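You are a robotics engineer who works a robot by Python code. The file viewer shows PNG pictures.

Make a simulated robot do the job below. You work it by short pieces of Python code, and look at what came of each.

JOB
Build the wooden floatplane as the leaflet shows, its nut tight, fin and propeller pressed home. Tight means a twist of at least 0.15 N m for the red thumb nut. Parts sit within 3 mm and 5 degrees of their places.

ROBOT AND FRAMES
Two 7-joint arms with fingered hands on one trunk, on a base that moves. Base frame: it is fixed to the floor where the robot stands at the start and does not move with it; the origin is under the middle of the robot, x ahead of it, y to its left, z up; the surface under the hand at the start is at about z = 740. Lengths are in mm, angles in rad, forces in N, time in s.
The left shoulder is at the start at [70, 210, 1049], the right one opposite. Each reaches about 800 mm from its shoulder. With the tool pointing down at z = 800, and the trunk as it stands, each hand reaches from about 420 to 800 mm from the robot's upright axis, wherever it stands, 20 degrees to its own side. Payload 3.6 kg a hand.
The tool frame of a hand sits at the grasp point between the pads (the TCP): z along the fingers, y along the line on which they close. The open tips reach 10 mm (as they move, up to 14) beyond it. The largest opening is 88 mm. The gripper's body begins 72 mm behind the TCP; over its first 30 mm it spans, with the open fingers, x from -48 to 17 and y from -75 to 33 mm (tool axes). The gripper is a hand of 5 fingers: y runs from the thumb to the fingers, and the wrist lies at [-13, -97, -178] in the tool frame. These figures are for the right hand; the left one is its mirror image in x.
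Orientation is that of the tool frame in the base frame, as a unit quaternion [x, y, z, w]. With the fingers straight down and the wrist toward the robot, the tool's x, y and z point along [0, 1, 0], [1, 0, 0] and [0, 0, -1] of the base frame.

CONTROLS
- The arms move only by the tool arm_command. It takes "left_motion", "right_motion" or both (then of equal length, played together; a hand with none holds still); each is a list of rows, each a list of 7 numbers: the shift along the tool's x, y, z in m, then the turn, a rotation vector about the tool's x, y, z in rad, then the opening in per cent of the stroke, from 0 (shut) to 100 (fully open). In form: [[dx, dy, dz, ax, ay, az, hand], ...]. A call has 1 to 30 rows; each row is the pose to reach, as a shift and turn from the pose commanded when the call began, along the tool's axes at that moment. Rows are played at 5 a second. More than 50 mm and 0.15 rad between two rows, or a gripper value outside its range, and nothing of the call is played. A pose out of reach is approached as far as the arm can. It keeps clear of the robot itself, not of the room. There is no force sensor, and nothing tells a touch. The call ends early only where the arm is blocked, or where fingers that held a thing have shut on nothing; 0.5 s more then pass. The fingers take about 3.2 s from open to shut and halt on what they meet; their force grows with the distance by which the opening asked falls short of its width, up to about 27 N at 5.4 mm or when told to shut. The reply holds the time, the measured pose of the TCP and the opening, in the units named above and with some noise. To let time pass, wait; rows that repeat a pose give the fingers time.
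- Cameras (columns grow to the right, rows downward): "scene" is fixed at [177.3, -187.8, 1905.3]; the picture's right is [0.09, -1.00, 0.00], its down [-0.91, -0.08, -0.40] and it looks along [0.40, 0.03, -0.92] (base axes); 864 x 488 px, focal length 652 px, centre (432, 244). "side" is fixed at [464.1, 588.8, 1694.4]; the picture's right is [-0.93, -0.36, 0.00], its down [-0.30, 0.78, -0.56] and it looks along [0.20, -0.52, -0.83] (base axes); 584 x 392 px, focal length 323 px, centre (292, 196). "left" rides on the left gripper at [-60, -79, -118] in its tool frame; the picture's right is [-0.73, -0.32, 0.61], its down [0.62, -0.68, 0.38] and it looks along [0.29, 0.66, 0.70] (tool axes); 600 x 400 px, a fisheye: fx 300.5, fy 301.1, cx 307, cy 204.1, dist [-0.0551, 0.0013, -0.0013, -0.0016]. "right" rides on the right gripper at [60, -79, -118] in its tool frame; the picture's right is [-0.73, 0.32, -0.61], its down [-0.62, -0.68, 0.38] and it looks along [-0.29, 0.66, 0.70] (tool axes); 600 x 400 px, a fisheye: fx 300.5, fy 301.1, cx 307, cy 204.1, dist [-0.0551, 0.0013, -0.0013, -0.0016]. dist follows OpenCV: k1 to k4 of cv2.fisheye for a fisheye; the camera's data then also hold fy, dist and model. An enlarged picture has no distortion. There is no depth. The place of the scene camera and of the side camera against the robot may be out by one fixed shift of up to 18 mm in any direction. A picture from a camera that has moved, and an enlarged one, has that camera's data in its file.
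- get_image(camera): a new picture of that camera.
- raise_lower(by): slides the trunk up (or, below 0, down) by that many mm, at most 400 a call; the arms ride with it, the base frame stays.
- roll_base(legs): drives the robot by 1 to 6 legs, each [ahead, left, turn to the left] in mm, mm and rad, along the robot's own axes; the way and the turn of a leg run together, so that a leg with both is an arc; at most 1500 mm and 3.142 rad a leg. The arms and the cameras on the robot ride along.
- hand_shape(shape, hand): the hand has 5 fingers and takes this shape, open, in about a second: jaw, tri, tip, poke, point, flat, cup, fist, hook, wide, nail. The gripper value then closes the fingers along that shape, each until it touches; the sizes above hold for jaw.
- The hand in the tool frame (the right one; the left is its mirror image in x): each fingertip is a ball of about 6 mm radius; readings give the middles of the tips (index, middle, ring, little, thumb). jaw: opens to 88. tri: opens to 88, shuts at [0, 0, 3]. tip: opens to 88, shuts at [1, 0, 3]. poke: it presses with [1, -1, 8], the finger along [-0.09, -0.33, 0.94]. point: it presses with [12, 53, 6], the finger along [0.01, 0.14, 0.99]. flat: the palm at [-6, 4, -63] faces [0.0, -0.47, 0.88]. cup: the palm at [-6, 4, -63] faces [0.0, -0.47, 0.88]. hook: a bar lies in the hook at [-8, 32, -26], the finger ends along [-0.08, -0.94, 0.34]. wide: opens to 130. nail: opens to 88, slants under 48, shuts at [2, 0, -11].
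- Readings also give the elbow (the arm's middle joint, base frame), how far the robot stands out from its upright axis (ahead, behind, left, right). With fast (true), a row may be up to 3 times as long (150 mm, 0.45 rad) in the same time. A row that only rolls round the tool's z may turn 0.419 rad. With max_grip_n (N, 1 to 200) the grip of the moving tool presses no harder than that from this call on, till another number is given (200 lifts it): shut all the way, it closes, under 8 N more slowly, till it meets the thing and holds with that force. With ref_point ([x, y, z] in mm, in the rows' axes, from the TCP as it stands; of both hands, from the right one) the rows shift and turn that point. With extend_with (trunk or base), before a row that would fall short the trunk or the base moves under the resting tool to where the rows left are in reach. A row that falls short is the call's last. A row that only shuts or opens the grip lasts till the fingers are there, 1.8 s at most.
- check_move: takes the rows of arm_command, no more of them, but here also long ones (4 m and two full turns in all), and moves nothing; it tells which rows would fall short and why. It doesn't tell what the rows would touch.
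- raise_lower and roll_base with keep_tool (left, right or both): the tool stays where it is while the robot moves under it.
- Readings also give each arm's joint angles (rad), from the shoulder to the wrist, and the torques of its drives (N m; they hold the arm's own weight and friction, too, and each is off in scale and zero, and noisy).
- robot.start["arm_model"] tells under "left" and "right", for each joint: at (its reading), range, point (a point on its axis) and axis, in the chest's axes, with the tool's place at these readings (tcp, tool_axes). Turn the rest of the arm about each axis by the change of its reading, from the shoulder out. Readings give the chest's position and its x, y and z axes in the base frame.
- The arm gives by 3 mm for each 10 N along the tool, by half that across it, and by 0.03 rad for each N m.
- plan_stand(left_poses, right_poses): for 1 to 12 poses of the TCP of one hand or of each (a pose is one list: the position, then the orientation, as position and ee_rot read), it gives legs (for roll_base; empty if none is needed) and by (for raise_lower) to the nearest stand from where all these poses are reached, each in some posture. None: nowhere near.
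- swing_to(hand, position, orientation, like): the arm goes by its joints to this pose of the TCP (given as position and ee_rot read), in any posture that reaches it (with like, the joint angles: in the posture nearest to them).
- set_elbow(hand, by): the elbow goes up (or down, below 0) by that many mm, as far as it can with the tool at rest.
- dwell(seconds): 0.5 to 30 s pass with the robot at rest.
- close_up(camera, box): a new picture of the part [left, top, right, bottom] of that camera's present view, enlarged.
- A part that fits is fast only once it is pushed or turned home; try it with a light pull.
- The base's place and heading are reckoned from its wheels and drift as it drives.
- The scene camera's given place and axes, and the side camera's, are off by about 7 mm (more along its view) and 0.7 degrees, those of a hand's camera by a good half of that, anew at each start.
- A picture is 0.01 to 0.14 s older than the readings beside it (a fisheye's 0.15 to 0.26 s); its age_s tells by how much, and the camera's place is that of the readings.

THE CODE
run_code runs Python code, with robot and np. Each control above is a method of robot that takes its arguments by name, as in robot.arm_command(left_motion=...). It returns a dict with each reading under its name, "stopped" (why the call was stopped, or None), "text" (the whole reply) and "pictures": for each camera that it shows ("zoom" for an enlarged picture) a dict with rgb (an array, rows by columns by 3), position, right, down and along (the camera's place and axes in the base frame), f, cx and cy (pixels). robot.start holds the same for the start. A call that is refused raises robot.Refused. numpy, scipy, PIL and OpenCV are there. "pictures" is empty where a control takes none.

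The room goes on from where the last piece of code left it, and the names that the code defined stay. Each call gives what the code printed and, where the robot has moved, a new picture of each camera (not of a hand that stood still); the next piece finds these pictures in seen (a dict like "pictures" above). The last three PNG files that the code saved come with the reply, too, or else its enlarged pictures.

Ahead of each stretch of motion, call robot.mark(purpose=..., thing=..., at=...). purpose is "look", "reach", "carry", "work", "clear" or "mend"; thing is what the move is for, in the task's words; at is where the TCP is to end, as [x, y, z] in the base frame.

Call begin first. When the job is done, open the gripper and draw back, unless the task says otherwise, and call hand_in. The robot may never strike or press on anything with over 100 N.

Request:
begin()

```text
The code runs in /workdir/runs/start0.
clock: 0.0
left_position: [467.2, 324.9, 1062.7]
left_ee_rot: [0.707, 0.707, -0.001, -0.001]
left_width: 87.6
left_shape: jaw
left_fingertips: [[-5.5, 49.3, 2.6], [8.7, 50.4, 2.5], [23.1, 49.7, -0.4], [37.0, 47.4, -15.6], [-0.2, -50.3, 0.6]]
left_joint angles: [2.496, 1.278, -1.976, 1.983, 1.588, -1.414, 0.686]
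left_joint torques: [8.01, -7.14, 5.31, -0.97, -0.36, 0.37, 0.0]
left_elbow: [146.7, 495.6, 1135.3]
right_position: [502.0, -192.6, 997.8]
right_ee_rot: [0.707, 0.707, -0.001, -0.001]
right_width: 87.5
right_shape: jaw
right_fingertips: [[5.0, 49.3, 2.5], [-8.7, 50.1, 2.6], [-23.7, 50.2, 0.0], [-36.9, 49.1, -16.0], [-0.4, -50.2, 0.8]]
right_joint angles: [1.988, 0.981, -1.632, 2.066, 1.337, -1.412, 1.107]
right_joint torques: [10.46, -2.46, 5.64, -1.25, -0.43, 0.23, 0.04]
right_elbow: [249.8, -450.4, 1127.8]
trunk travel left (down, up): [-585.0, 355.0]
robot x, y, heading: [-1.9, -0.5, 0.004]
stands out: [566.0, 267.0, 567.0, 513.0]
chest position: [2.5, 0.0, 1048.4]
chest axes: [[1.0, 0.0, -0.0023], [0.0, 1.0, -0.0004], [0.0023, 0.0004, 1.0]]
at 0 s; pictures: scene, right, left, side
```

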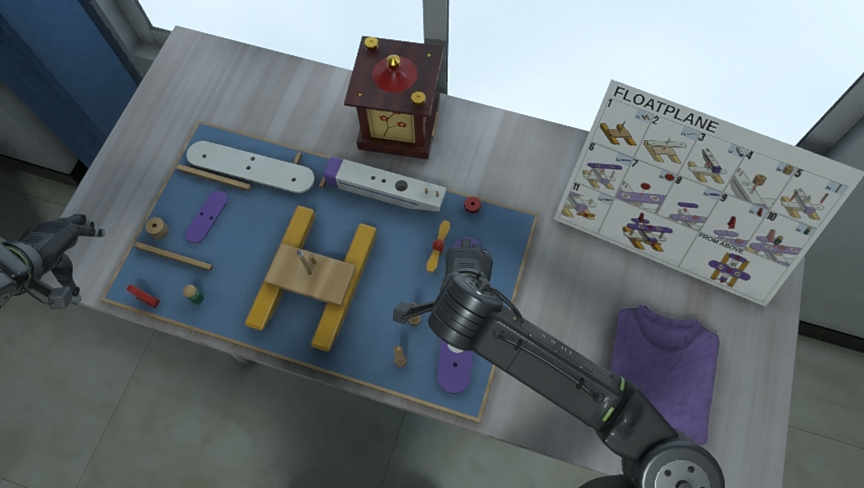

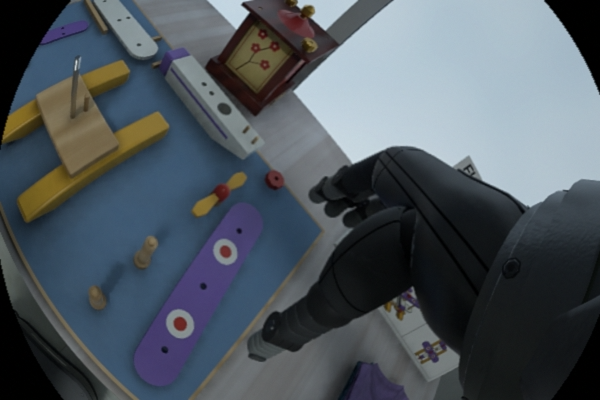

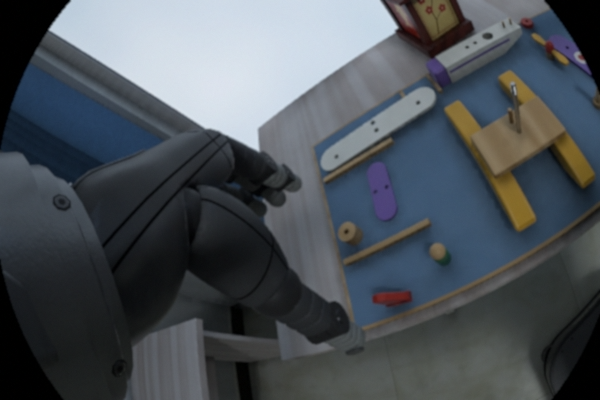

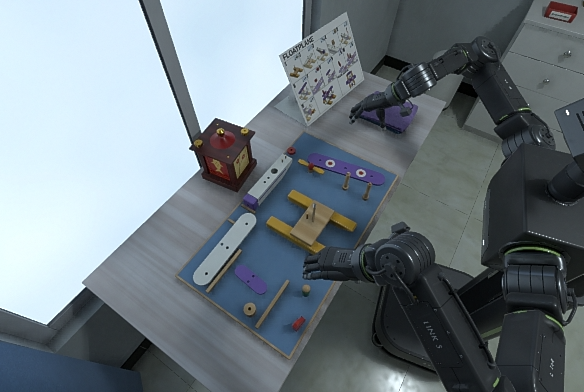

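```python
from PIL import Image
import cv2, json
print(robot.start.keys())
print(robot.start['arm_model'])
def save(p,name,scale=1):
    im=Image.fromarray(p['rgb'] if isinstance(p,dict) else p)
    if scale!=1: im=im.resize((int(im.width*scale),int(im.height*scale)),Image.LANCZOS)
    im.save(name)
r=robot.close_up(camera='scene',box=[550,70,864,310])
print(r['text']); z=r['pictures']['zoom']; print({k:(v if k!='rgb' else v.shape) for k,v in z.items()})
save(z,'leaf.png')
```

```text
dict_keys(['stopped', 'text', 'clock', 'left_position', 'left_ee_rot', 'left_width', 'left_shape', 'left_fingertips', 'left_joint angles', 'left_joint torques', 'left_elbow', 'right_position', 'right_ee_rot', 'right_width', 'right_shape', 'right_fingertips', 'right_joint angles', 'right_joint torques', 'right_elbow', 'trunk travel left (down, up)', 'robot x, y, heading', 'stands out', 'chest position', 'chest axes', 'pictures', 'arm_model'])
{'left': {'at': [2.49547, 1.27845, -1.97519, 1.98217, 1.5886, -1.41302, 0.68644], 'range': [[-1.15192, 2.96706], [-0.40143, 2.56563], [-2.56563, 2.56563], [0.03491, 2.51327], [-2.86234, 2.86234], [-1.41372, 1.41372], [-3.00197, 3.00197]], 'point': [[67.6, 141.9, 0.4], [67.6, 209.9, 0.4], [83.5, 298.0, 21.6], [145.2, 495.9, 84.8], [225.2, 460.0, 127.8], [364.6, 336.1, 194.4], [397.8, 336.1, 150.6]], 'axis': [[0.0, -1.0, -0.0004], [-0.7997, -0.0002, 0.6003], [-0.1731, -0.9575, -0.2309], [0.509, 0.1138, -0.8532], [-0.7036, 0.6259, -0.3363], [-0.5048, -0.7734, -0.3834], [-0.6045, -0.0004, 0.7966]], 'slides': [False, False, False, False, False, False, False], 'tcp': [462.1, 323.5, 16.9], 'tool_axes': [[-0.0002, 1.0, 0.0004], [1.0, 0.0002, 0.0034], [0.0034, 0.0004, -1.0]]}, 'right': {'at': [1.9888, 0.9814, -1.63153, 2.06577, 1.33762, -1.41197, 1.10689], 'range':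 [[-1.15192, 2.96706], [-0.40143, 2.56563], [-2.56563, 2.56563], [0.03491, 2.51327], [-2.86234, 2.86234], [-1.41372, 1.41372], [-3.00197, 3.00197]], 'point': [[67.6, -142.8, 0.2], [67.6, -210.7, 0.2], [114.3, -287.2, 21.1], [246.1, -449.6, 77.9], [311.6, -380.9, 100.9], [400.2, -206.1, 128.9], [433.4, -206.0, 85.1]], 'axis': [[0.0, -1.0, -0.0004], [0.408, 0.0004, -0.913], [0.5075, -0.8314, 0.2264], [-0.3612, 0.0334, 0.9319], [0.4473, 0.8831, 0.1418], [0.7126, -0.4477, 0.5402], [0.6044, 0.0009, -0.7966]], 'slides': [False, False, False, False, False, False, False], 'tcp': [497.6, -193.3, -48.6], 'tool_axes': [[-0.0003, 1.0, 0.0008], [1.0, 0.0003, 0.0033], [0.0033, 0.0008, -1.0]]}}
2.03 times; it has an f, cx and cy of its own
{'position': array([ 177.3, -187.8, 1905.3]), 'right': array([ 0.0855, -0.9963,  0.    ]), 'down': array([-0.9117, -0.0783, -0.4034]), 'along': array([ 0.4019,  0.0345, -0.915 ]), 'f': 1325.8, 'cx': -14.4, 'cy': 353.8, 'age_s': 0.098, 'rgb': (488, 864, 3)}
at 0 s; pictures: leaf.png
```

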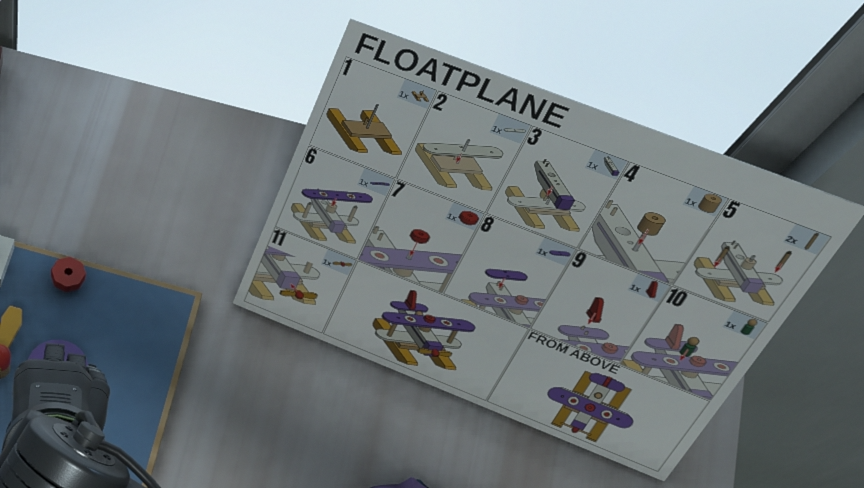

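```python
def zoom(cam,box,name=None):
    r=robot.close_up(camera=cam,box=[float(b) for b in box]); z=r['pictures']['zoom']
    if name: save(z,name)
    return z
def zc(cam,cx,cy,w,name=None):
    asp={'scene':488/864,'side':392/584,'left':400/600,'right':400/600}[cam]
    return zoom(cam,[cx-w/2,cy-w*asp/2,cx+w/2,cy+w*asp/2],name)
a=zc('scene',655,140,144,'a.png')
b=zc('scene',765,185,144,'b.png')
c=zc('scene',625,192,144,'c.png')
```

```text
at 0 s; pictures: a.png, b.png, c.png
```

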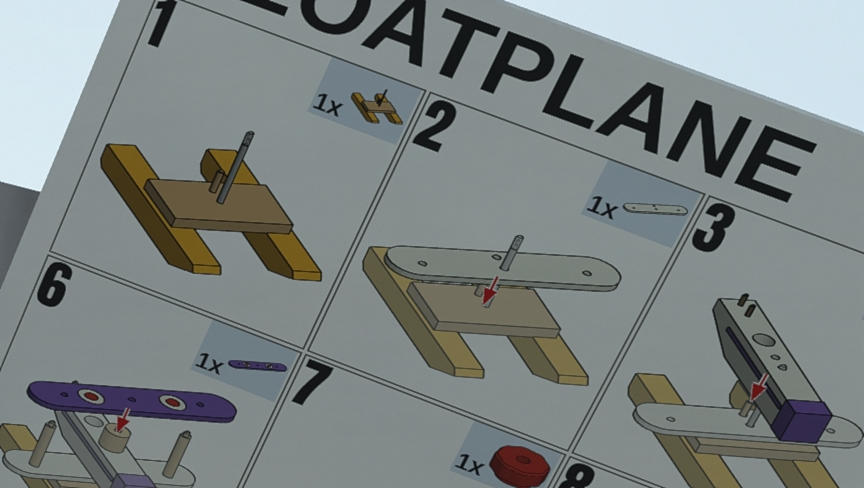

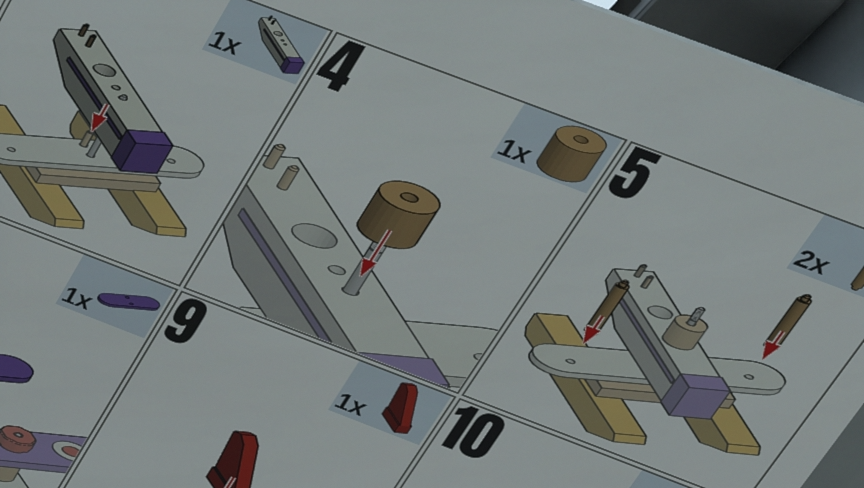

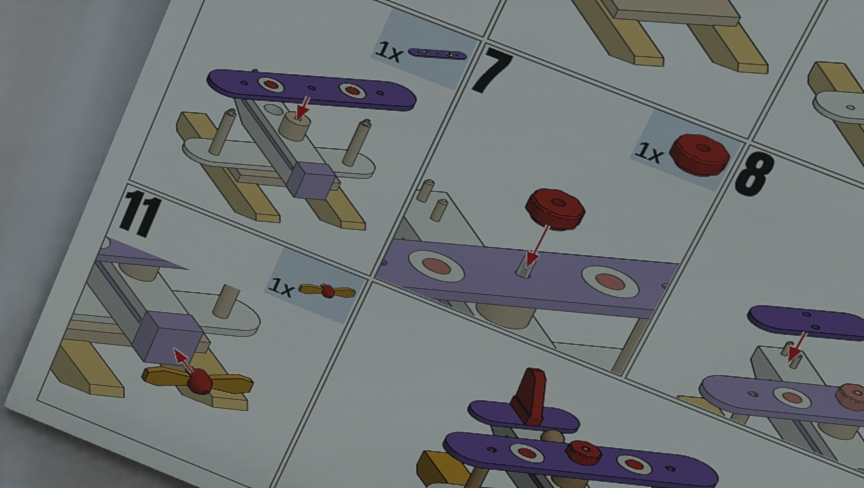

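```python
a=zc('scene',735,225,144,'a.png')
b=zc('scene',630,225,144,'b.png')
c=zc('scene',730,262,144,'c.png')
```

```text
at 0 s; pictures: a.png, b.png, c.png
```

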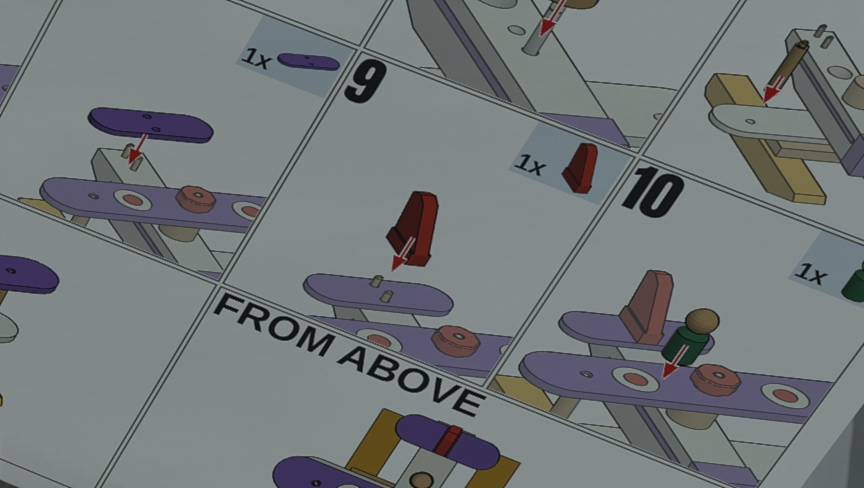

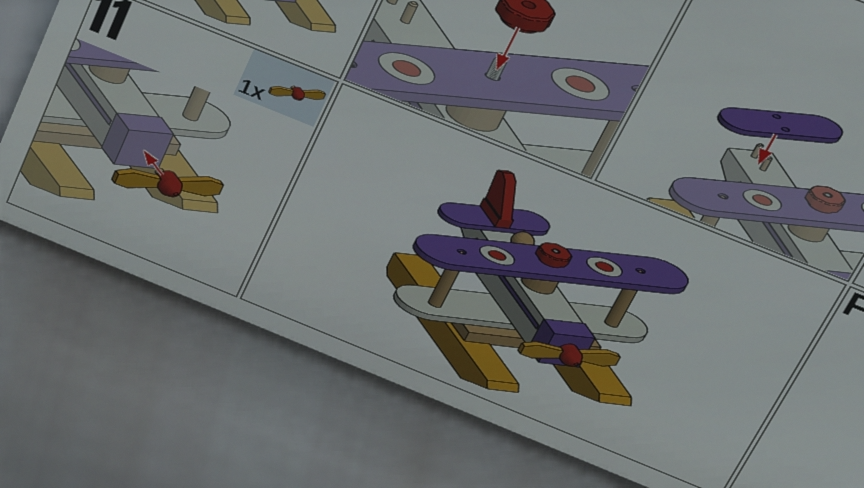

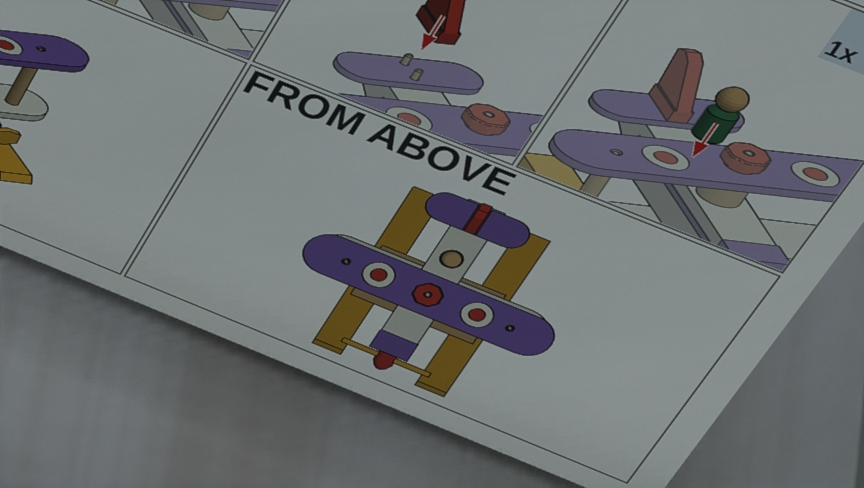

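```python
a=zc('scene',310,275,270,'a.png')
b=zc('scene',240,185,200,'b.png')
c=zc('scene',400,205,200,'c.png')
```

```text
at 0 s; pictures: a.png, b.png, c.png
```

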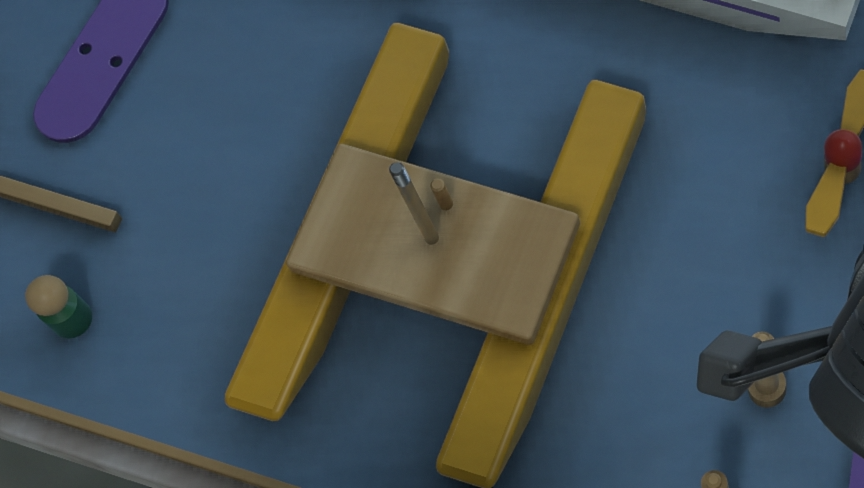

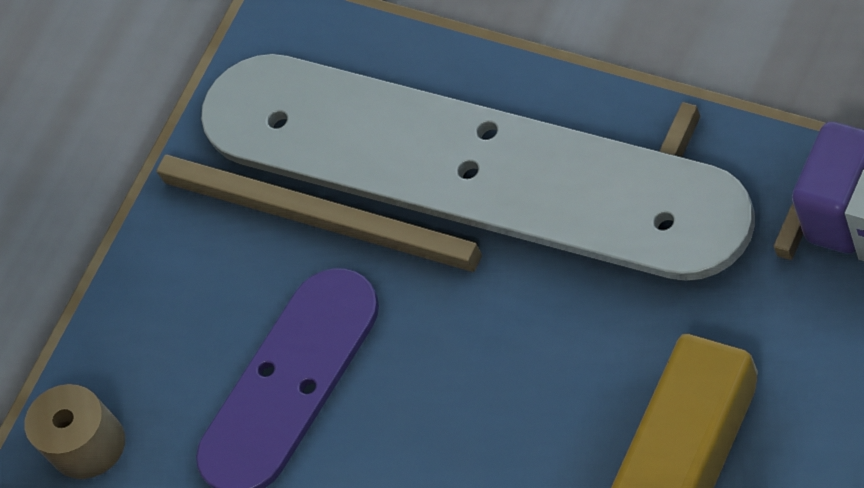

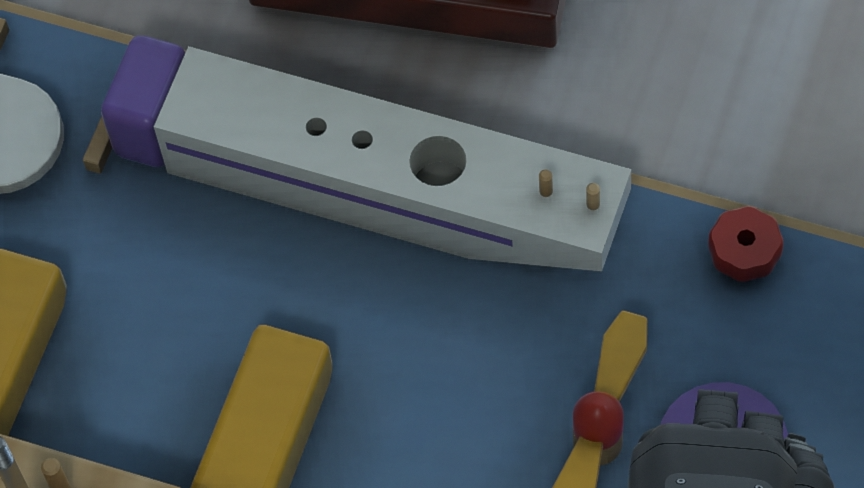

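```python
a=zc('scene',180,260,190,'a.png')
b=zc('side',270,275,200,'b.png')
c=zc('side',315,190,160,'c.png')
```

```text
at 0 s; pictures: a.png, b.png, c.png
```

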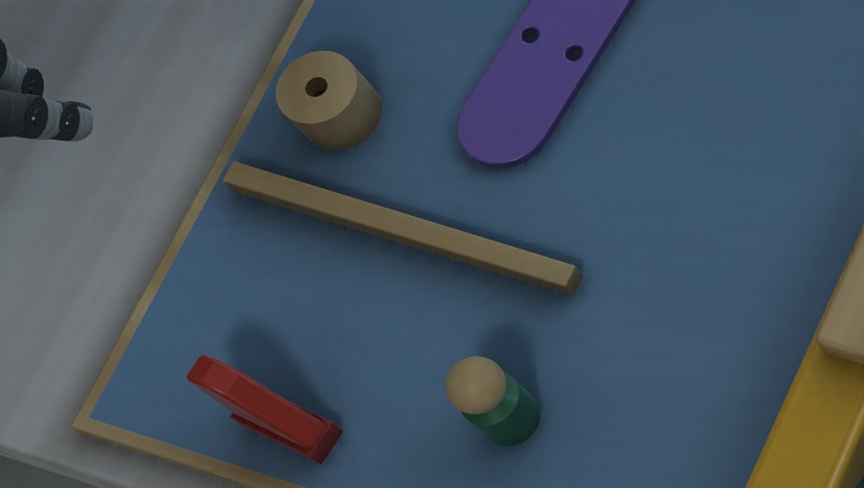

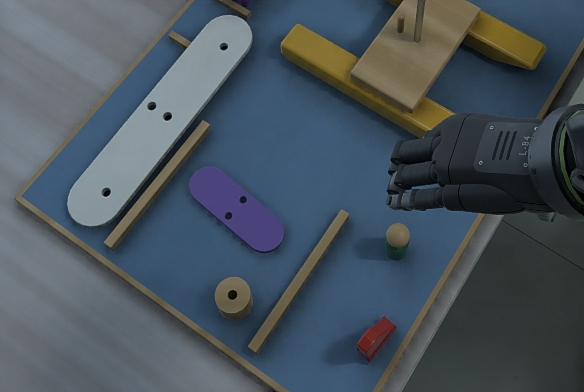

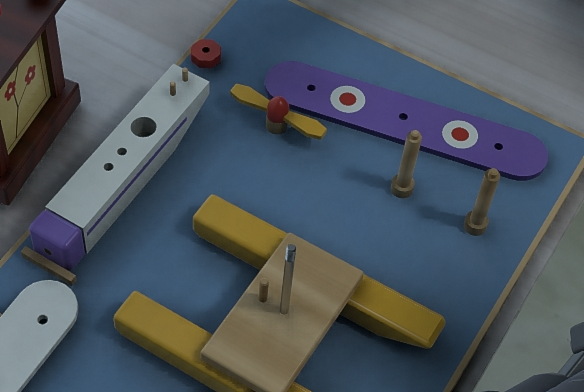

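```python
for k,p in robot.start['pictures'].items():
    print(k,{kk:(v if kk!='rgb' else v.shape) for kk,v in p.items()})
a=zc('right',170,270,200,'a.png')
b=zc('right',220,160,180,'b.png')
c=zc('right',95,120,190,'c.png')
print({kk:(v if kk!='rgb' else v.shape) for kk,v in a.items()})
```

```text
scene {'position': array([ 177.3, -187.8, 1905.3]), 'right': array([ 0.0855, -0.9963,  0.    ]), 'down': array([-0.9117, -0.0783, -0.4034]), 'along': array([ 0.4019,  0.0345, -0.915 ]), 'f': 652.0, 'cx': 432.0, 'cy': 244.0, 'age_s': 0.098, 'rgb': (488, 864, 3)}
right {'position': array([ 421.7, -132.9, 1115. ]), 'right': array([ 0.3231, -0.7266,  0.6063]), 'down': array([-0.681 , -0.6233, -0.3841]), 'along': array([ 0.6571, -0.2887, -0.6963]), 'f': 300.5, 'cx': 307.0, 'cy': 204.1, 'fy': 301.1, 'dist': array([-0.0551,  0.0013, -0.0013, -0.0016]), 'model': 'fisheye', 'age_s': 0.169, 'rgb': (400, 600, 3)}
left {'position': array([ 388.3,  265.7, 1181.9]), 'right': array([-0.3234, -0.725 , -0.6081]), 'down': array([-0.6815,  0.6243, -0.3818]), 'along': array([ 0.6564,  0.291 , -0.696 ]), 'f': 300.5, 'cx': 307.0, 'cy': 204.1, 'fy': 301.1, 'dist': array([-0.0551,  0.0013, -0.0013, -0.0016]), 'model': 'fisheye', 'age_s': 0.189, 'rgb': (400, 600, 3)}
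side {'position': array([ 464.1,  588.8, 1694.4]), 'right': array([-0.9348, -0.3552,  0.    ]), 'down': array([-0.2954,  0.7774, -0.5553]), 'along': array([ 0.1972, -0.5191, -0.8317]), 'f': 323.1, 'cx': 292.0, 'cy': 196.0, 'age_s': 0.092, 'rgb': (392, 584, 3)}
{'position': array([ 421.7, -132.9, 1115. ]), 'right': array([ 0.3231, -0.7266,  0.6063]), 'down': array([-0.681 , -0.6233, -0.3841]), 'along': array([ 0.6571, -0.2887, -0.6963]), 'f': 544.5, 'cx': 667.3, 'cy': 114.5, 'age_s': 0.169, 'rgb': (600, 600, 3)}
at 0 s; pictures: a.png, b.png, c.png
```

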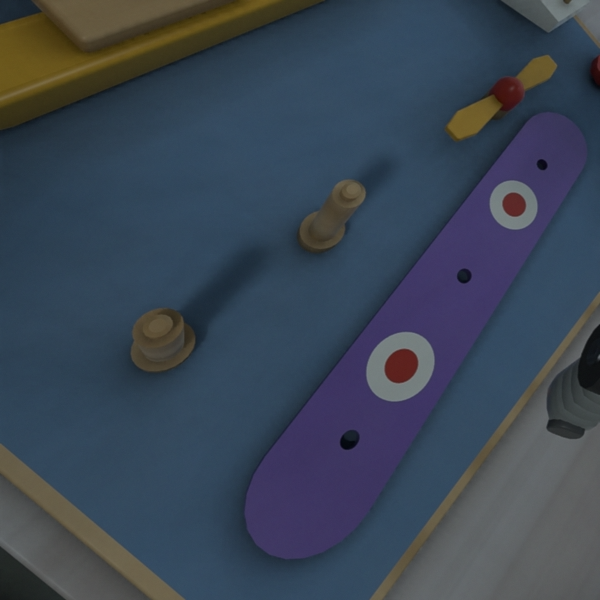

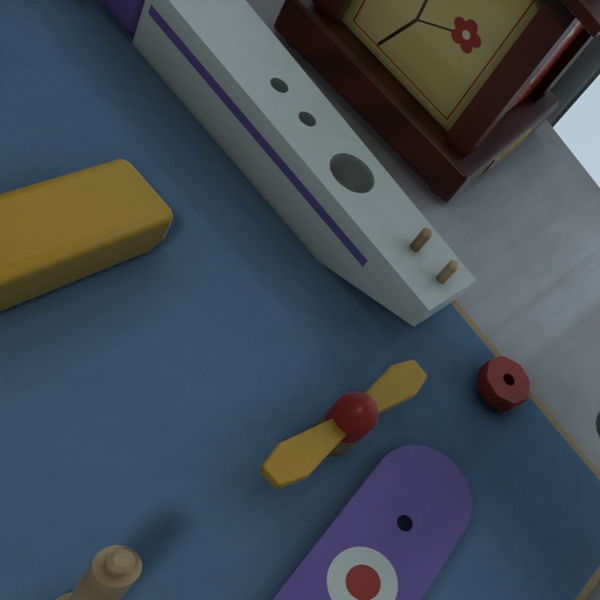

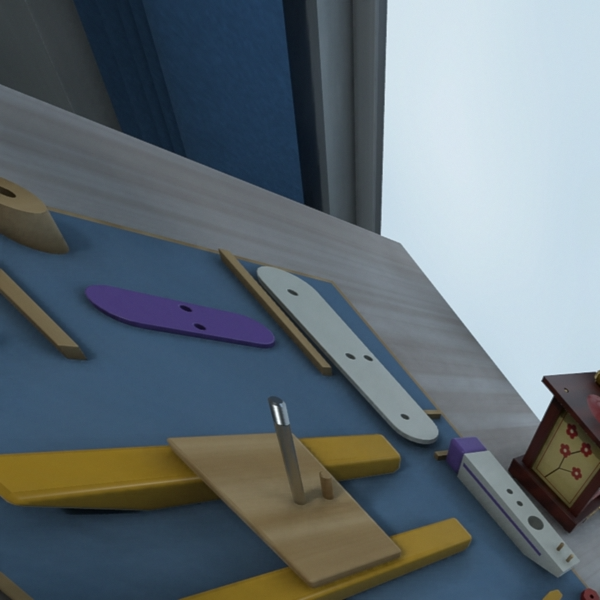

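```python
a=zc('left',385,150,170,'a.png')
b=zc('left',400,260,170,'b.png')
c=zc('left',510,140,190,'c.png')
```

```text
Traceback (most recent call last):
  File "code7", line 4, in <module>
    c=zc('left',510,140,190,'c.png')
  File "code2", line 8, in zc
    return zoom(cam,[cx-w/2,cy-w*asp/2,cx+w/2,cy+w*asp/2],name)
  File "code2", line 3, in zoom
    r=robot.close_up(camera=cam,box=[float(b) for b in box]); z=r['pictures']['zoom']
Refused: 605.0 is not a number from 0 to 600
at 0 s; pictures: a.png, b.png
```

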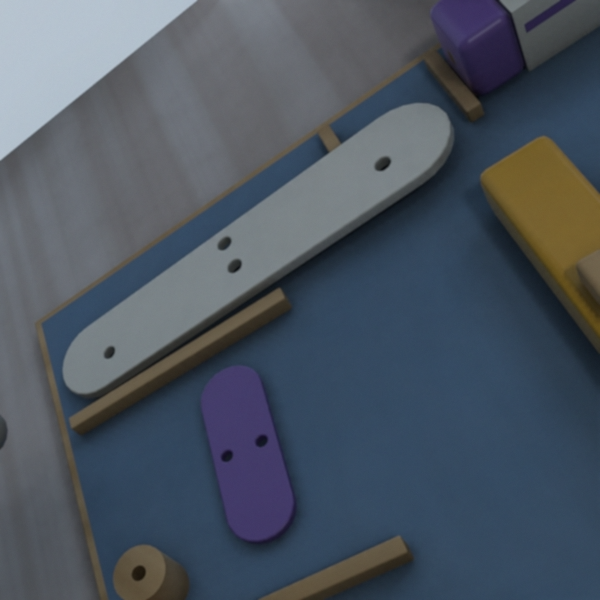

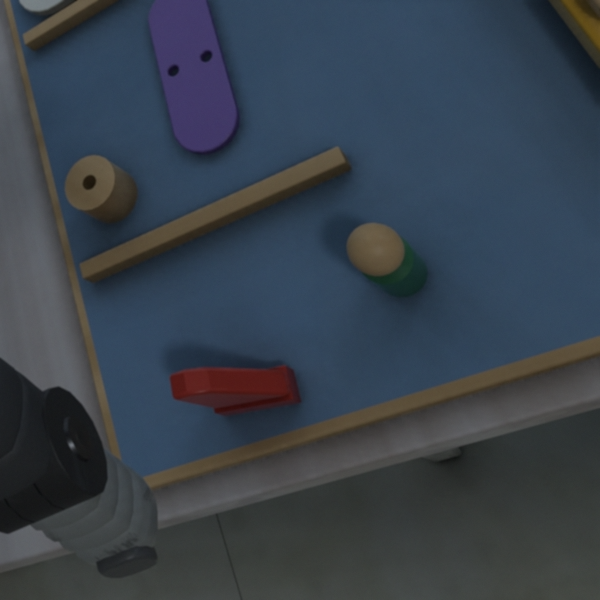

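```python
from scipy.spatial.transform import Rotation as Rot
from scipy.optimize import least_squares
np.set_printoptions(precision=2,suppress=True,linewidth=150)
def camR(p): 
    M=np.array([p['right'],p['down'],p['along']]).T
    U,_,Vt=np.linalg.svd(M); return U@Vt
def norm_uv(p,u,v):
    if p.get('model')=='fisheye':
        K=np.array([[p['f'],0,p['cx']],[0,p['fy'],p['cy']],[0,0,1.]])
        return cv2.fisheye.undistortPoints(np.array([[[u,v]]],float),K,np.array(p['dist'],float))[0,0]
    return np.array([(u-p['cx'])/p['f'],(v-p['cy'])/p['f']])
def ray(p,u,v):
    n=norm_uv(p,u,v); d=camR(p)@np.array([n[0],n[1],1.]); return np.array(p['position'],float),d/np.linalg.norm(d)
def proj(p,X):
    X=np.atleast_2d(np.array(X,float)); c=(X-p['position'])@camR(p)
    if p.get('model')=='fisheye':
        r=np.hypot(c[:,0],c[:,1]); th=np.arctan2(r,c[:,2]); k=p['dist']
        td=th*(1+k[0]*th**2+k[1]*th**4+k[2]*th**6+k[3]*th**8)
        o=np.c_[p['f']*td*c[:,0]/r+p['cx'],p['fy']*td*c[:,1]/r+p['cy']]
    else: o=np.c_[p['f']*c[:,0]/c[:,2]+p['cx'],p['f']*c[:,1]/c[:,2]+p['cy']]
    return o[0] if len(o)==1 else o
def tri(rays):
    A=np.zeros((3,3));b=np.zeros(3)
    for o,d in rays:
        M=np.eye(3)-np.outer(d,d);A+=M;b+=M@o
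    X=np.linalg.solve(A,b)
    return X,[np.linalg.norm(np.cross(X-o,d)) for o,d in rays]
def atz(p,u,v,z):
    o,d=ray(p,u,v); return o+d*(z-o[2])/d[2]
P0=robot.start['pictures']
rough={
'Wl':dict(scene=(204,156),side=(206,273.5),left=(336,157)),
'Wc':dict(scene=(248.4,168),side=(227.5,247.5),left=(376.5,130)),
'Wd':dict(scene=(252.7,158.7),side=(222,244),left=(373.5,123)),
'Wr':dict(scene=(293.7,179.8),side=(246.7,224),left=(418,103),right=(139,43)),
'T1':dict(scene=(201.6,214),side=(248,282),left=(377,189)),
'T2':dict(scene=(211,218),side=(253,276),left=(387,185)),
'S':dict(scene=(154.5,225.5),side=(250,309),left=(346,232)),
'Fb':dict(scene=(373,178),side=(264.6,182),right=(203,85)),
'Fd':dict(scene=(383.8,181),side=(268.4,177.8),right=(210.5,93.5)),
'Fc':dict(scene=(401.4,185.8),side=(274.5,171),right=(224,109)),
'P1':dict(scene=(426.2,189),side=(282.4,159.4),right=(249,127)),
'P2':dict(scene=(437.3,192),side=(285.7,155.6),right=(257.5,137)),
'N':dict(scene=(472.7,203.6),side=(291.4,150),right=(277,178)),
'B':dict(scene=(299.7,252),side=(314.5,204.5),right=(78.5,56),left=(513.5,84)),
'D':dict(scene=(312,256.5),side=(307.3,214.3),right=(87,99),left=(509,109)),
'H':dict(scene=(189.7,291),side=(306.3,288.5),left=(437.5,250)),
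'Pr':dict(scene=(438.4,245),side=(311,165.8),right=(222,191)),
'U1':dict(side=(320.2,160.3),right=(239.5,231)),
'U2':dict(side=(345.4,168.3),right=(203.5,286)),
'U3':dict(scene=(455,365),side=(371.6,176.4),right=(164.5,350)),
'R1':dict(side=(330.2,163.4),right=(225,252)),
'R2':dict(side=(361,173),right=(180,324)),
'K1':dict(side=(348.7,172.8),right=(152,241)),
'K2':dict(scene=(398,348.5),side=(370.3,183.4),right=(96,291)),
}
X0={}
for k,o in rough.items():
    X,e=tri([ray(P0[c],*uv) for c,uv in o.items()]); X0[k]=X; print(k,X,np.array(e))
```

```text
Wl [843.29 346.04 742.25] [ 3.64 10.83  7.41]
Wc [819.07 245.66 748.21] [ 3.58 11.63  8.38]
Wd [841.13 240.65 748.1 ] [ 3.74 11.73  8.6 ]
Wr [792.39 148.98 758.22] [ 6.96 11.89  9.56  4.47]
T1 [713.87 320.78 735.93] [ 2.71 12.63 10.76]
T2 [706.21 299.89 737.32] [ 2.63 11.15  9.1 ]
S [669.94 399.93 757.78] [ 5.06 10.21  5.35]
Fb [801.27 -12.32 769.94] [7.8  5.82 2.82]
Fd [796.13 -34.24 770.42] [7.92 6.16 2.84]
Fc [788.13 -70.8  770.48] [7.74 6.75 2.  ]
P1 [ 777.8  -122.2   784.51] [7.1  7.78 0.86]
P2 [ 773.28 -143.83  784.24] [7.18 7.82 1.14]
N [ 778.26 -216.43  737.02] [7.   7.6  0.82]
B [584.91  76.48 889.14] [ 6.14 12.26  3.6  10.12]
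D [607.87  70.98 810.04] [ 6.99 12.44  6.94 12.06]
H [538.16 291.3  770.37] [4.83 9.53 6.31]
Pr [ 675.37 -154.69  751.34] [7.42 5.84 1.83]
U1 [ 651.76 -211.49  727.06] [1.8 1.8]
U2 [ 548.43 -208.88  724.01] [0.12 0.12]
U3 [ 447.32 -203.58  731.81] [9.43 3.29 7.38]
R1 [ 610.01 -210.08  726.03] [0.54 0.54]
R2 [ 485.18 -206.98  724.26] [1.78 1.78]
K1 [ 524.43 -119.91  813.7 ] [0.17 0.17]
K2 [ 447.8  -102.74  817.26] [8.93 4.01 5.25]
at 0 s; pictures: none, as the robot has not moved
```

```python
from scipy.ndimage import map_coordinates, gaussian_filter
SZ={'scene':(864,488),'side':(584,392),'left':(600,400),'right':(600,400)}
def zat(cam,u,v,w,name=None):
    W,H=SZ[cam]; h=w*H/W if cam in('scene','side') else w
    l=min(max(u-w/2,0),W-w); t=min(max(v-h/2,0),H-h)
    z=zoom(cam,[l,t,l+w,t+h],name); z['cam']=cam; return z
def ortho(p,C,half=20,res=0.1,ax=None):
    n=int(2*half/res); g=(np.arange(n)-n/2+.5)*res
    ex,ey=(np.array([0,-1.,0]),np.array([-1.,0,0])) if ax is None else ax
    A,B=np.meshgrid(g,g); X=np.array(C,float)+A[...,None]*ex+B[...,None]*ey
    uv=proj(p,X.reshape(-1,3)).reshape(n,n,2).astype(np.float32)
    return cv2.remap(p['rgb'],uv[...,0]-PIXOFF,uv[...,1]-PIXOFF,cv2.INTER_CUBIC)
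PIXOFF=0.5
def fitcirc(p,C,r,span=None,nrm=(0,0,1),it=3,arc=None,fixr=False):
    C=np.array(C,float); nrm=np.array(nrm,float)
    e1=np.cross(nrm,[0,1,0]) if abs(nrm[1])<.9 else np.cross(nrm,[1,0,0]); e1=-e1/np.linalg.norm(e1); e2=np.cross(nrm,e1)
    im=[gaussian_filter(p['rgb'][...,i].astype(float),0.8) for i in range(3)]
    span=span or 0.6*r
    for k in range(it):
        an=np.linspace(0,2*np.pi,72,endpoint=False) if arc is None else np.linspace(arc[0],arc[1],60)
        rr=np.linspace(r-span,r+span,61)
        D=np.cos(an)[:,None]*e1+np.sin(an)[:,None]*e2
        X=C+rr[None,:,None]*D[:,None,:]
        uv=proj(p,X.reshape(-1,3))-PIXOFF
        pr=np.stack([map_coordinates(i,[uv[:,1],uv[:,0]],order=3,mode='nearest') for i in im],-1).reshape(len(an),-1,3)
        g=np.linalg.norm(np.gradient(pr,axis=1),axis=2); j=g[:,1:-1].argmax(1)+1
        pts=np.c_[np.cos(an),np.sin(an)]*rr[j][:,None]
        f=lambda q:np.hypot(pts[:,0]-q[0],pts[:,1]-q[1])-(r if fixr else q[2])
        s=least_squares(f,[0,0,r],loss='cauchy',f_scale=0.15)
        C=C+s.x[0]*e1+s.x[1]*e2; r=r if fixr else s.x[2]; span=max(span*0.6,0.8)
    return C,r,np.median(np.abs(s.fun))
def crop(p,C,r=None,half=40,sc=3,label='',nrm=(0,0,1)):
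    u,v=proj(p,C); M=np.array([[sc,0,half*sc-(u-PIXOFF)*sc],[0,sc,half*sc-(v-PIXOFF)*sc]],float)
    im=cv2.warpAffine(p['rgb'],M,(int(2*half*sc),int(2*half*sc)),flags=cv2.INTER_CUBIC)
    im=np.clip(im*1.5,0,255).astype(np.uint8)
    if r:
        nrm=np.array(nrm,float);e1=np.cross(nrm,[0,1,0]);e1/=np.linalg.norm(e1);e2=np.cross(nrm,e1)
        an=np.linspace(0,2*np.pi,16,endpoint=False)
        for q in proj(p,C+r*(np.cos(an)[:,None]*e1+np.sin(an)[:,None]*e2)):
            cv2.circle(im,(int(round((q[0]-u+half)*sc)),int(round((q[1]-v+half)*sc))),1,(0,255,0),-1)
    cv2.circle(im,(int(half*sc),int(half*sc)),1,(255,255,0),-1)
    cv2.putText(im,label,(2,12),0,0.45,(255,255,0),1); return im
def montage(ims,name,cols=6):
    h=max(i.shape[0] for i in ims);w=max(i.shape[1] for i in ims);rows=-(-len(ims)//cols)
    M=np.zeros((rows*h,min(cols,len(ims))*w,3),np.uint8)
    for k,i in enumerate(ims): M[k//cols*h:k//cols*h+i.shape[0],k%cols*w:k%cols*w+i.shape[1]]=i
    Image.fromarray(M).save(name)
RAD=dict(Wl=4.5,Wc=4.7,Wd=4.7,Wr=4.5,T1=3.8,T2=3.8,S=4.5,Fb=4.7,Fd=4.7,Fc=12.5,N=4,U1=4.5,U2=4.5,U3=4.5,R1=17,R2=17)
Z0={};M0={};ims=[]
for k,r in RAD.items():
    for c,uv in rough[k].items():
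        z=zat(c,*uv,{'scene':144,'side':97,'left':70,'right':70}[c]); Z0[k,c]=z
        C=atz(P0[c],*uv,X0[k][2]); C,rr,e=fitcirc(z,C,r,span=min(3,0.7*r),it=4); M0[k,c]=C
        ims.append(crop(z,C,rr,half=40 if r<10 else 120,sc=2 if r<10 else 2/3,label=f'{k} {c} {rr:.1f} {e:.2f}'))
montage(ims,'m.png',8)
print(Z0['Wl','left']['f'],Z0['Wl','left']['rgb'].shape)
```

```text
2238.3 (600, 600, 3)
at 0 s; pictures: m.png
```

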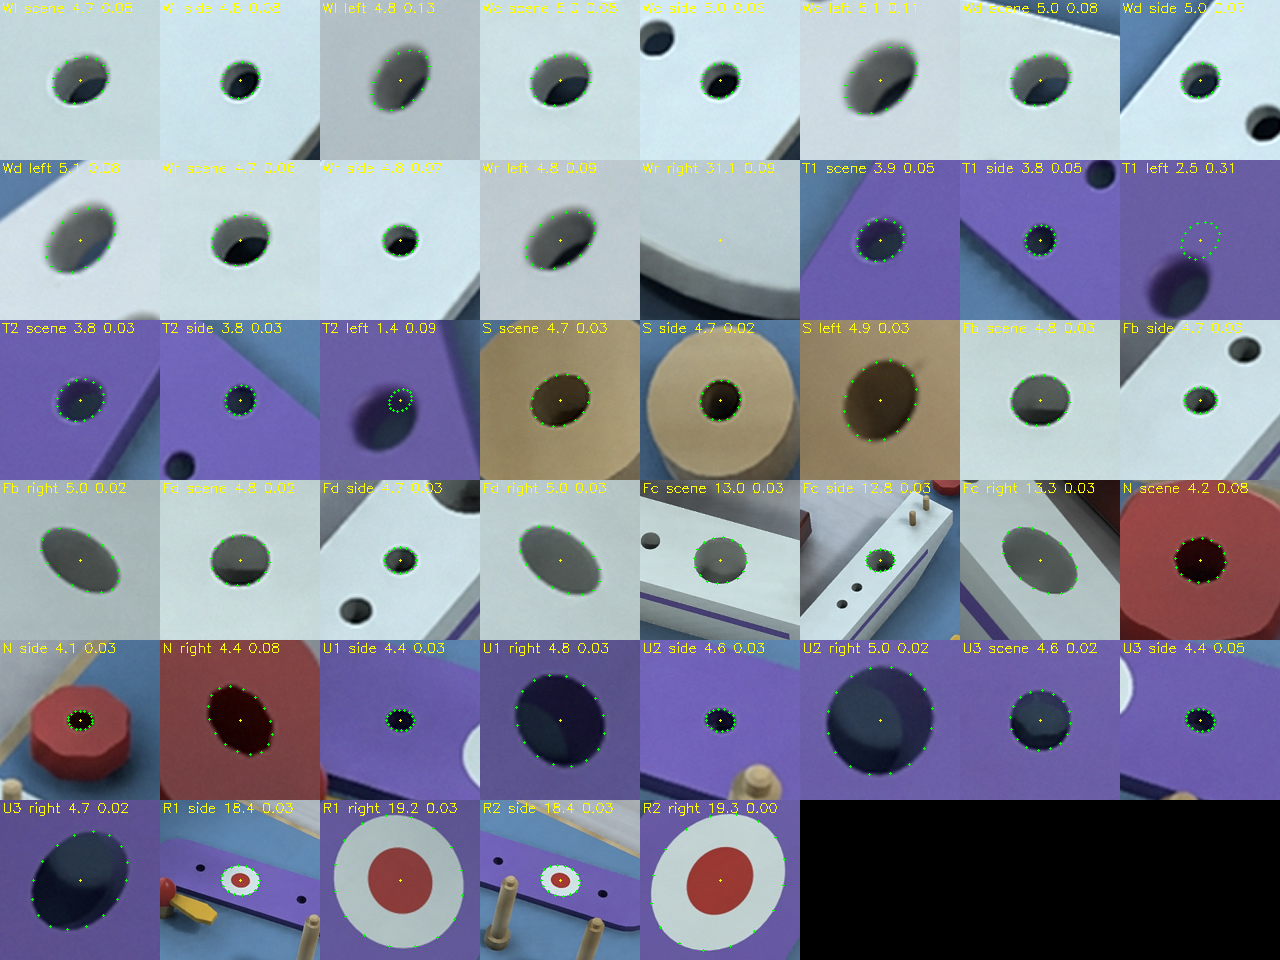

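```python
r=robot.get_image(camera='left'); print(r['text']); print(r.keys())
for i in range(3):
    p=robot.get_image(camera='left')['pictures']['left']; print(p['position'],p['along']*100)
ims=[]
rough['T1']['left']=(376,191.5);rough['T2']['left']=(386,186.3)
for k,c in [('T1','left'),('T2','left')]:
    z=Z0[k,c];C=atz(P0[c],*rough[k][c],X0[k][2]); C,rr,e=fitcirc(z,C,3.8,span=2.5,it=4); M0[k,c]=C
    ims.append(crop(z,C,rr,half=100,sc=1.5,label=f'{k} {c} {rr:.1f} {e:.2f}'))
rough['Wr']['right']=(139.5,43.5)
z=Z0['Wr','right']; save(z,'a.png')
def grid(z,u,v,half=50,sc=3,label='',step=10,gain=1.5):
    u0=int(round(u-half));v0=int(round(v-half))
    M=np.array([[sc,0,-(u0-.5)*sc-.5],[0,sc,-(v0-.5)*sc-.5]],float)
    im=cv2.warpAffine(z['rgb'],M,(int(2*half*sc),int(2*half*sc)),flags=cv2.INTER_CUBIC)
    im=np.clip(im*gain,0,255).astype(np.uint8)
    cv2.putText(im,f'{label} o=({u0},{v0}) x{sc}',(2,12),0,0.45,(255,255,0),1); return im
ims=[]
for k in ['B','D','H','Pr','P1','P2','K1','K2']:
    for c,uv in rough[k].items():
        z=zat(c,*uv,{'scene':144,'side':97,'left':70,'right':70}[c]); Z0[k,c]=z
        C=atz(P0[c],*uv,X0[k][2]); ims.append(crop(z,C,None,half=50,sc=2,label=f'{k} {c}'))
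montage(ims,'m.png',6)
```

```text
taken
dict_keys(['stopped', 'text', 'taken', 'pictures'])
[ 388.3  265.7 1181.9] [ 65.64  29.1  -69.6 ]
[ 388.3  265.7 1181.9] [ 65.64  29.1  -69.6 ]
[ 388.3  265.7 1181.9] [ 65.64  29.1  -69.6 ]
at 0 s; pictures: a.png, m.png
```

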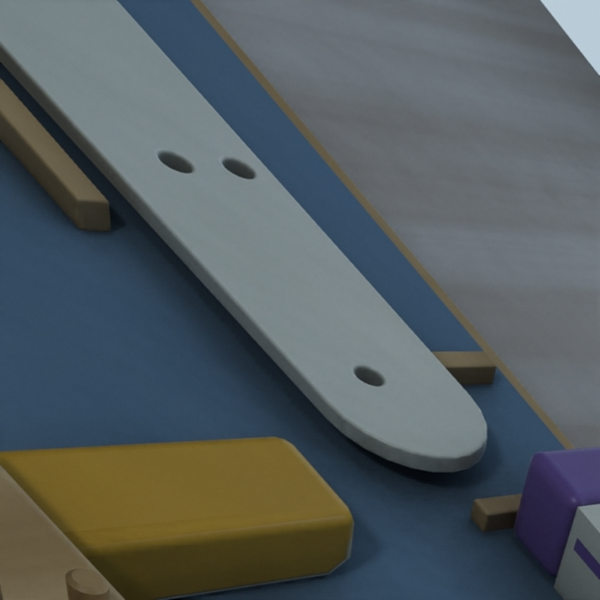

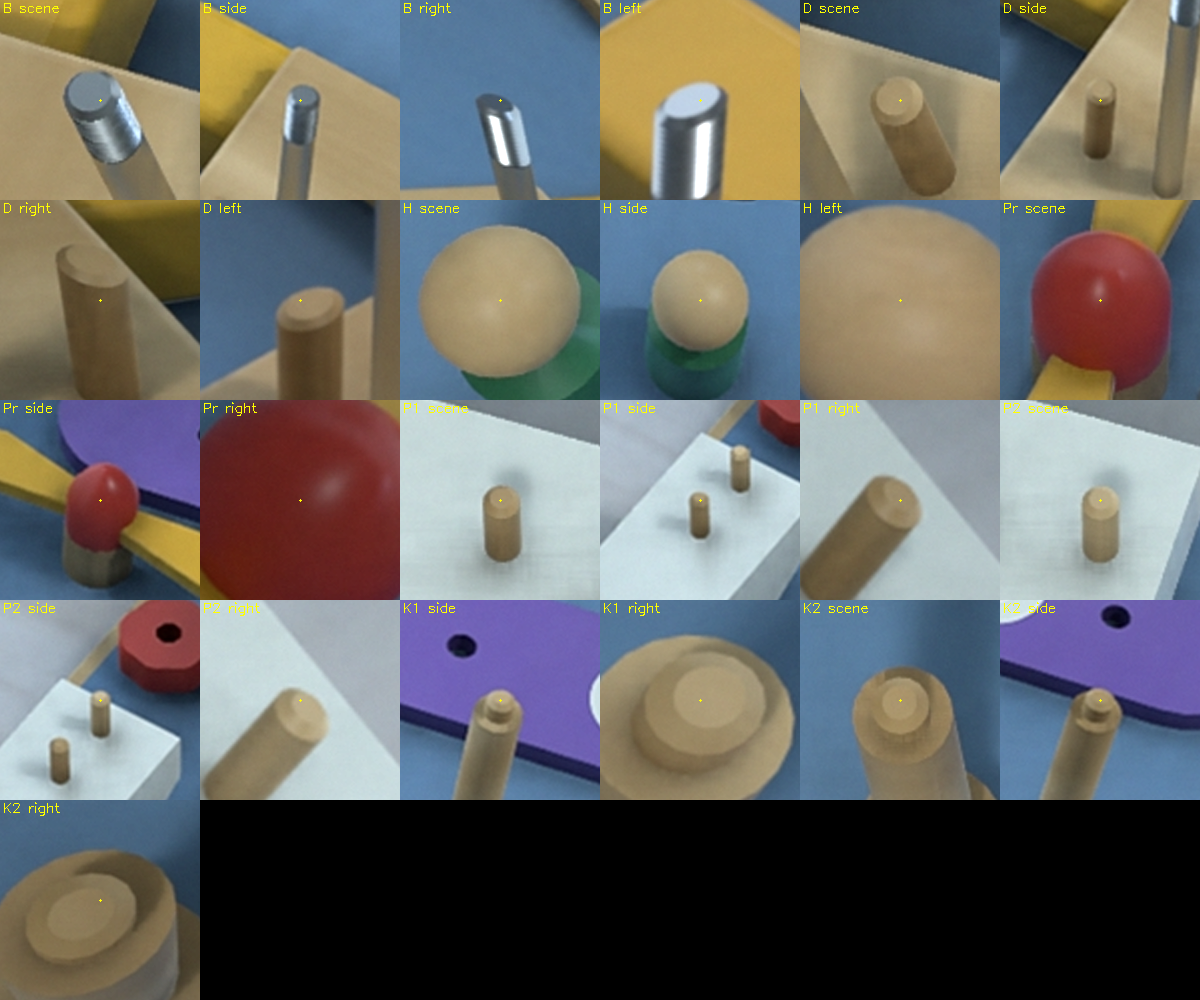

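```python
man={('B','scene'):(92,92),('B','side'):(103,95),('B','right'):(95,101),('B','left'):(92,99),('D','scene'):(96,96),('D','side'):(101,89),('D','right'):(92,62),('D','left'):(110,103),('H','scene'):(100,101),('H','side'):(100,100),('P1','scene'):(101,99),('P1','side'):(99,97),('P1','right'):(97,98),('P2','scene'):(100,99),('P2','side'):(100,96),('P2','right'):(105,110),('K1','side'):(100,97),('K1','right'):(121,97),('K2','scene'):(99,103),('K2','side'):(100,95),('K2','right'):(80,114)}
OBS=[]  # name, cam, view id, nominal pos, nominal R, direction in the camera, sigma (rad)
def addobs(k,z,u,v,cam=None,sig=None):
    cam=cam or z['cam']; z=z.get('raw',z); n=norm_uv(z,u,v); d=np.array([n[0],n[1],1.]); d/=np.linalg.norm(d)
    vid=(cam,)+tuple(np.round(z['position'],1)) if cam in('left','right') else (cam,)
    OBS.append(dict(k=k,cam=cam,vid=vid,pos=np.array(z['position'],float),R=camR(z),d=d,sig=sig or {'scene':0.00015,'side':0.0003}.get(cam,0.0004)))
for (k,c),(a,b) in man.items():
    z=Z0[k,c];u,v=proj(z,atz(P0[c],*rough[k][c],X0[k][2])); addobs(k,z,u+(a-100)/2,v+(b-100)/2)
z=Z0['Wr','right']
for k,uv in dict(Wr=(369,376),Wc=(176,162),Wd=(239,168)).items():
    C,rr,e=fitcirc(z,atz(z,*uv,X0[k][2]),4.8,span=2); Z0[k,'right']=z; M0[k,'right']=C; print(k,rr,e)
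for (k,c),C in M0.items(): addobs(k,Z0[k,c],*proj(Z0[k,c],C))
CAMS=['scene','side','left','right']
CAL={c:np.zeros(6) for c in CAMS}; VIEW={}; PT=dict(X0)
CONS=[]
def BA(verbose=True,vs=(0.3,0.0012)):
    global COV,BAidx
    names=sorted({o['k'] for o in OBS}); views=sorted({o['vid'] for o in OBS if len(o['vid'])>1})
    ni={k:i for i,k in enumerate(names)}; vi={k:i for i,k in enumerate(views)}
    for k in names:
        if k not in PT: PT[k]=tri([(o['pos'],o['R']@o['d']) for o in OBS if o['k']==k])[0]
    x0=np.concatenate([CAL[c] for c in CAMS]+[VIEW.get(v,np.zeros(6)) for v in views]+[PT[k] for k in names])
    ci=np.array([CAMS.index(o['cam']) for o in OBS]); oi=np.array([ni[o['k']] for o in OBS]); wi=np.array([vi.get(o['vid'],len(views)) for o in OBS])
    pos=np.array([o['pos'] for o in OBS]);R=np.array([o['R'] for o in OBS]);d=np.array([o['d'] for o in OBS]);sg=np.array([o['sig'] for o in OBS])
    nv=len(views)
    pri=np.array([[10,10,14,9,9,9]]*2+[[2.5,2.5,3.5,5,5,5]]*2,float)
    def parts(x): return x[:24].reshape(4,6),x[24:24+6*nv].reshape(nv,6),x[24+6*nv:].reshape(-1,3)
    def err(x):
        C,V,X=parts(x); T=C[ci]+np.vstack([V,np.zeros(6)])[wi]
        c=np.einsum('nji,nj->ni',R,X[oi]-pos)-T[:,:3]
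        c=Rot.from_rotvec(T[:,3:]/1000).inv().apply(c); L=np.linalg.norm(c,axis=1)[:,None]
        return c/L-d,L
    def f(x):
        C,V,X=parts(x); e,L=err(x); P={k:X[i] for k,i in ni.items()}
        return np.concatenate([(e/sg[:,None]).ravel(),(C/pri).ravel(),(V/np.array([vs[0]]*3+[vs[1]*1000]*3)).ravel(),(X.ravel()-x0[24+6*nv:])/300]+[np.atleast_1d(c(P)) for c in CONS])
    s=least_squares(f,x0,loss='soft_l1',f_scale=2.5)
    C,V,X=parts(s.x); COV=np.linalg.inv(s.jac.T@s.jac); sd=np.sqrt(np.diag(COV)); Cs,Vs,Xs=parts(sd)
    for i,c in enumerate(CAMS): CAL[c]=C[i]
    for v,i in vi.items(): VIEW[v]=V[i]
    for k,i in ni.items(): PT[k]=X[i]
    e,L=err(s.x); e=np.linalg.norm(e*L,axis=1)
    print('cost',round(s.cost,1),'obs',len(OBS))
    if verbose:
        for i,c in enumerate(CAMS): print(c,C[i],'+-',Cs[i])
        if verbose is True:
            for v,i in vi.items(): print(v[0],np.array(v[1:]),V[i])
        for k,i in ni.items():
            if verbose is True or k in verbose: print(k,X[i],'+-',Xs[i],' '.join(f"{o['cam'][:2]}{e[j]:.2f}" for j,o in enumerate(OBS) if o['k']==k))
CONS=[lambda P:np.array([P[k][2]-P['U2'][2] for k in('U1','U3','R1','R2')])/0.1, lambda P:np.array([P['Fb'][2]-P['Fc'][2],P['Fd'][2]-P['Fc'][2],P['T1'][2]-P['T2'][2]])/0.1]
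BA()
```

```text
Wr 4.651185711222209 0.12839359464337807
Wc 4.842626468944449 0.13941450987115944
Wd 4.806409559456553 0.1576131817200812
cost 11.4 obs 68
scene [ 5.25  0.34 -1.38 -7.43 -7.75  5.65] +- [3.72 3.11 6.46 2.73 3.11 3.06]
side [  1.66 -11.06   0.16   3.52   5.59   3.87] +- [3.77 3.37 5.95 3.08 2.94 2.96]
left [ 1.97  2.9   2.87 -1.86 -1.34  3.29] +- [2.2  2.27 2.57 3.07 3.14 3.14]
right [ 2.08 -2.25 -2.01  1.87  4.78 -2.14] +- [2.19 2.22 2.75 2.9  3.08 3.03]
left [ 388.3  265.7 1181.9] [ 0.03  0.04  0.02 -0.11 -0.08  0.18]
right [ 421.7 -132.9 1115. ] [ 0.03 -0.03 -0.01  0.11  0.26 -0.12]
B [579.95  74.99 896.  ] +- [2.81 2.17 3.36] sc0.20 si0.14 ri0.10 le0.05
D [601.63  69.96 822.1 ] +- [2.98 2.27 3.85] sc0.24 si0.18 ri0.18 le0.11
Fb [787.19 -16.35 790.92] +- [4.11 2.59 4.14] sc0.02 si0.05 ri0.04
Fc [774.14 -73.02 790.91] +- [4.04 2.72 4.14] sc0.02 si0.08 ri0.04
Fd [782.25 -37.81 790.91] +- [4.08 2.63 4.14] sc0.03 si0.02 ri0.03
H [528.69 288.13 790.5 ] +- [2.8  2.91 4.16] sc0.05 si0.12
K1 [ 520.45 -122.33  837.57] +- [2.68 2.65 3.79] si0.24 ri0.03
K2 [ 441.64 -103.9   838.38] +- [2.47 2.55 3.78] sc0.17 si0.40 ri0.03
N [ 761.44 -213.74  761.62] +- [4.06 3.37 4.41] sc0.03 si0.07 ri0.04
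P1 [ 762.68 -122.77  806.44] +- [3.98 2.88 4.05] sc0.08 si0.13 ri0.06
P2 [ 757.88 -144.24  806.43] +- [3.96 2.97 4.06] sc0.10 si0.17 ri0.09
R1 [ 602.08 -207.41  754.58] +- [3.19 3.22 4.4 ] si0.06 ri0.01
R2 [ 481.85 -203.02  754.58] +- [2.7  3.14 4.4 ] si0.10 ri0.02
S [659.28 393.01 775.31] +- [3.52 3.57 4.36] sc0.05 si0.07 le0.04
T1 [700.77 317.87 752.7 ] +- [3.7  3.2  4.45] sc0.02 si0.03 le0.02
T2 [693.71 297.03 752.7 ] +- [3.64 3.08 4.45] sc0.01 si0.01 le0.01
U1 [ 642.11 -208.82  754.57] +- [3.41 3.26 4.4 ] si0.06 ri0.01
U2 [ 541.94 -205.24  754.57] +- [2.9  3.17 4.4 ] si0.02 ri0.00
U3 [ 441.73 -201.56  754.57] +- [2.62 3.12 4.4 ] sc0.02 si0.11 ri0.01
Wc [806.83 242.91 760.94] +- [4.32 2.96 4.42] sc0.05 si0.07 le0.02 ri0.06
Wd [828.4  238.02 761.06] +- [4.46 2.97 4.43] sc0.05 si0.05 le0.10 ri0.15
Wl [829.27 340.46 756.09] +- [4.54 3.45 4.52] sc0.06 si0.12 le0.01
Wr [784.49 145.45 765.52] +- [4.13 2.63 4.34] sc0.07 si0.07 le0.03 ri0.05
at 0 s; pictures: none, as the robot has not moved
```

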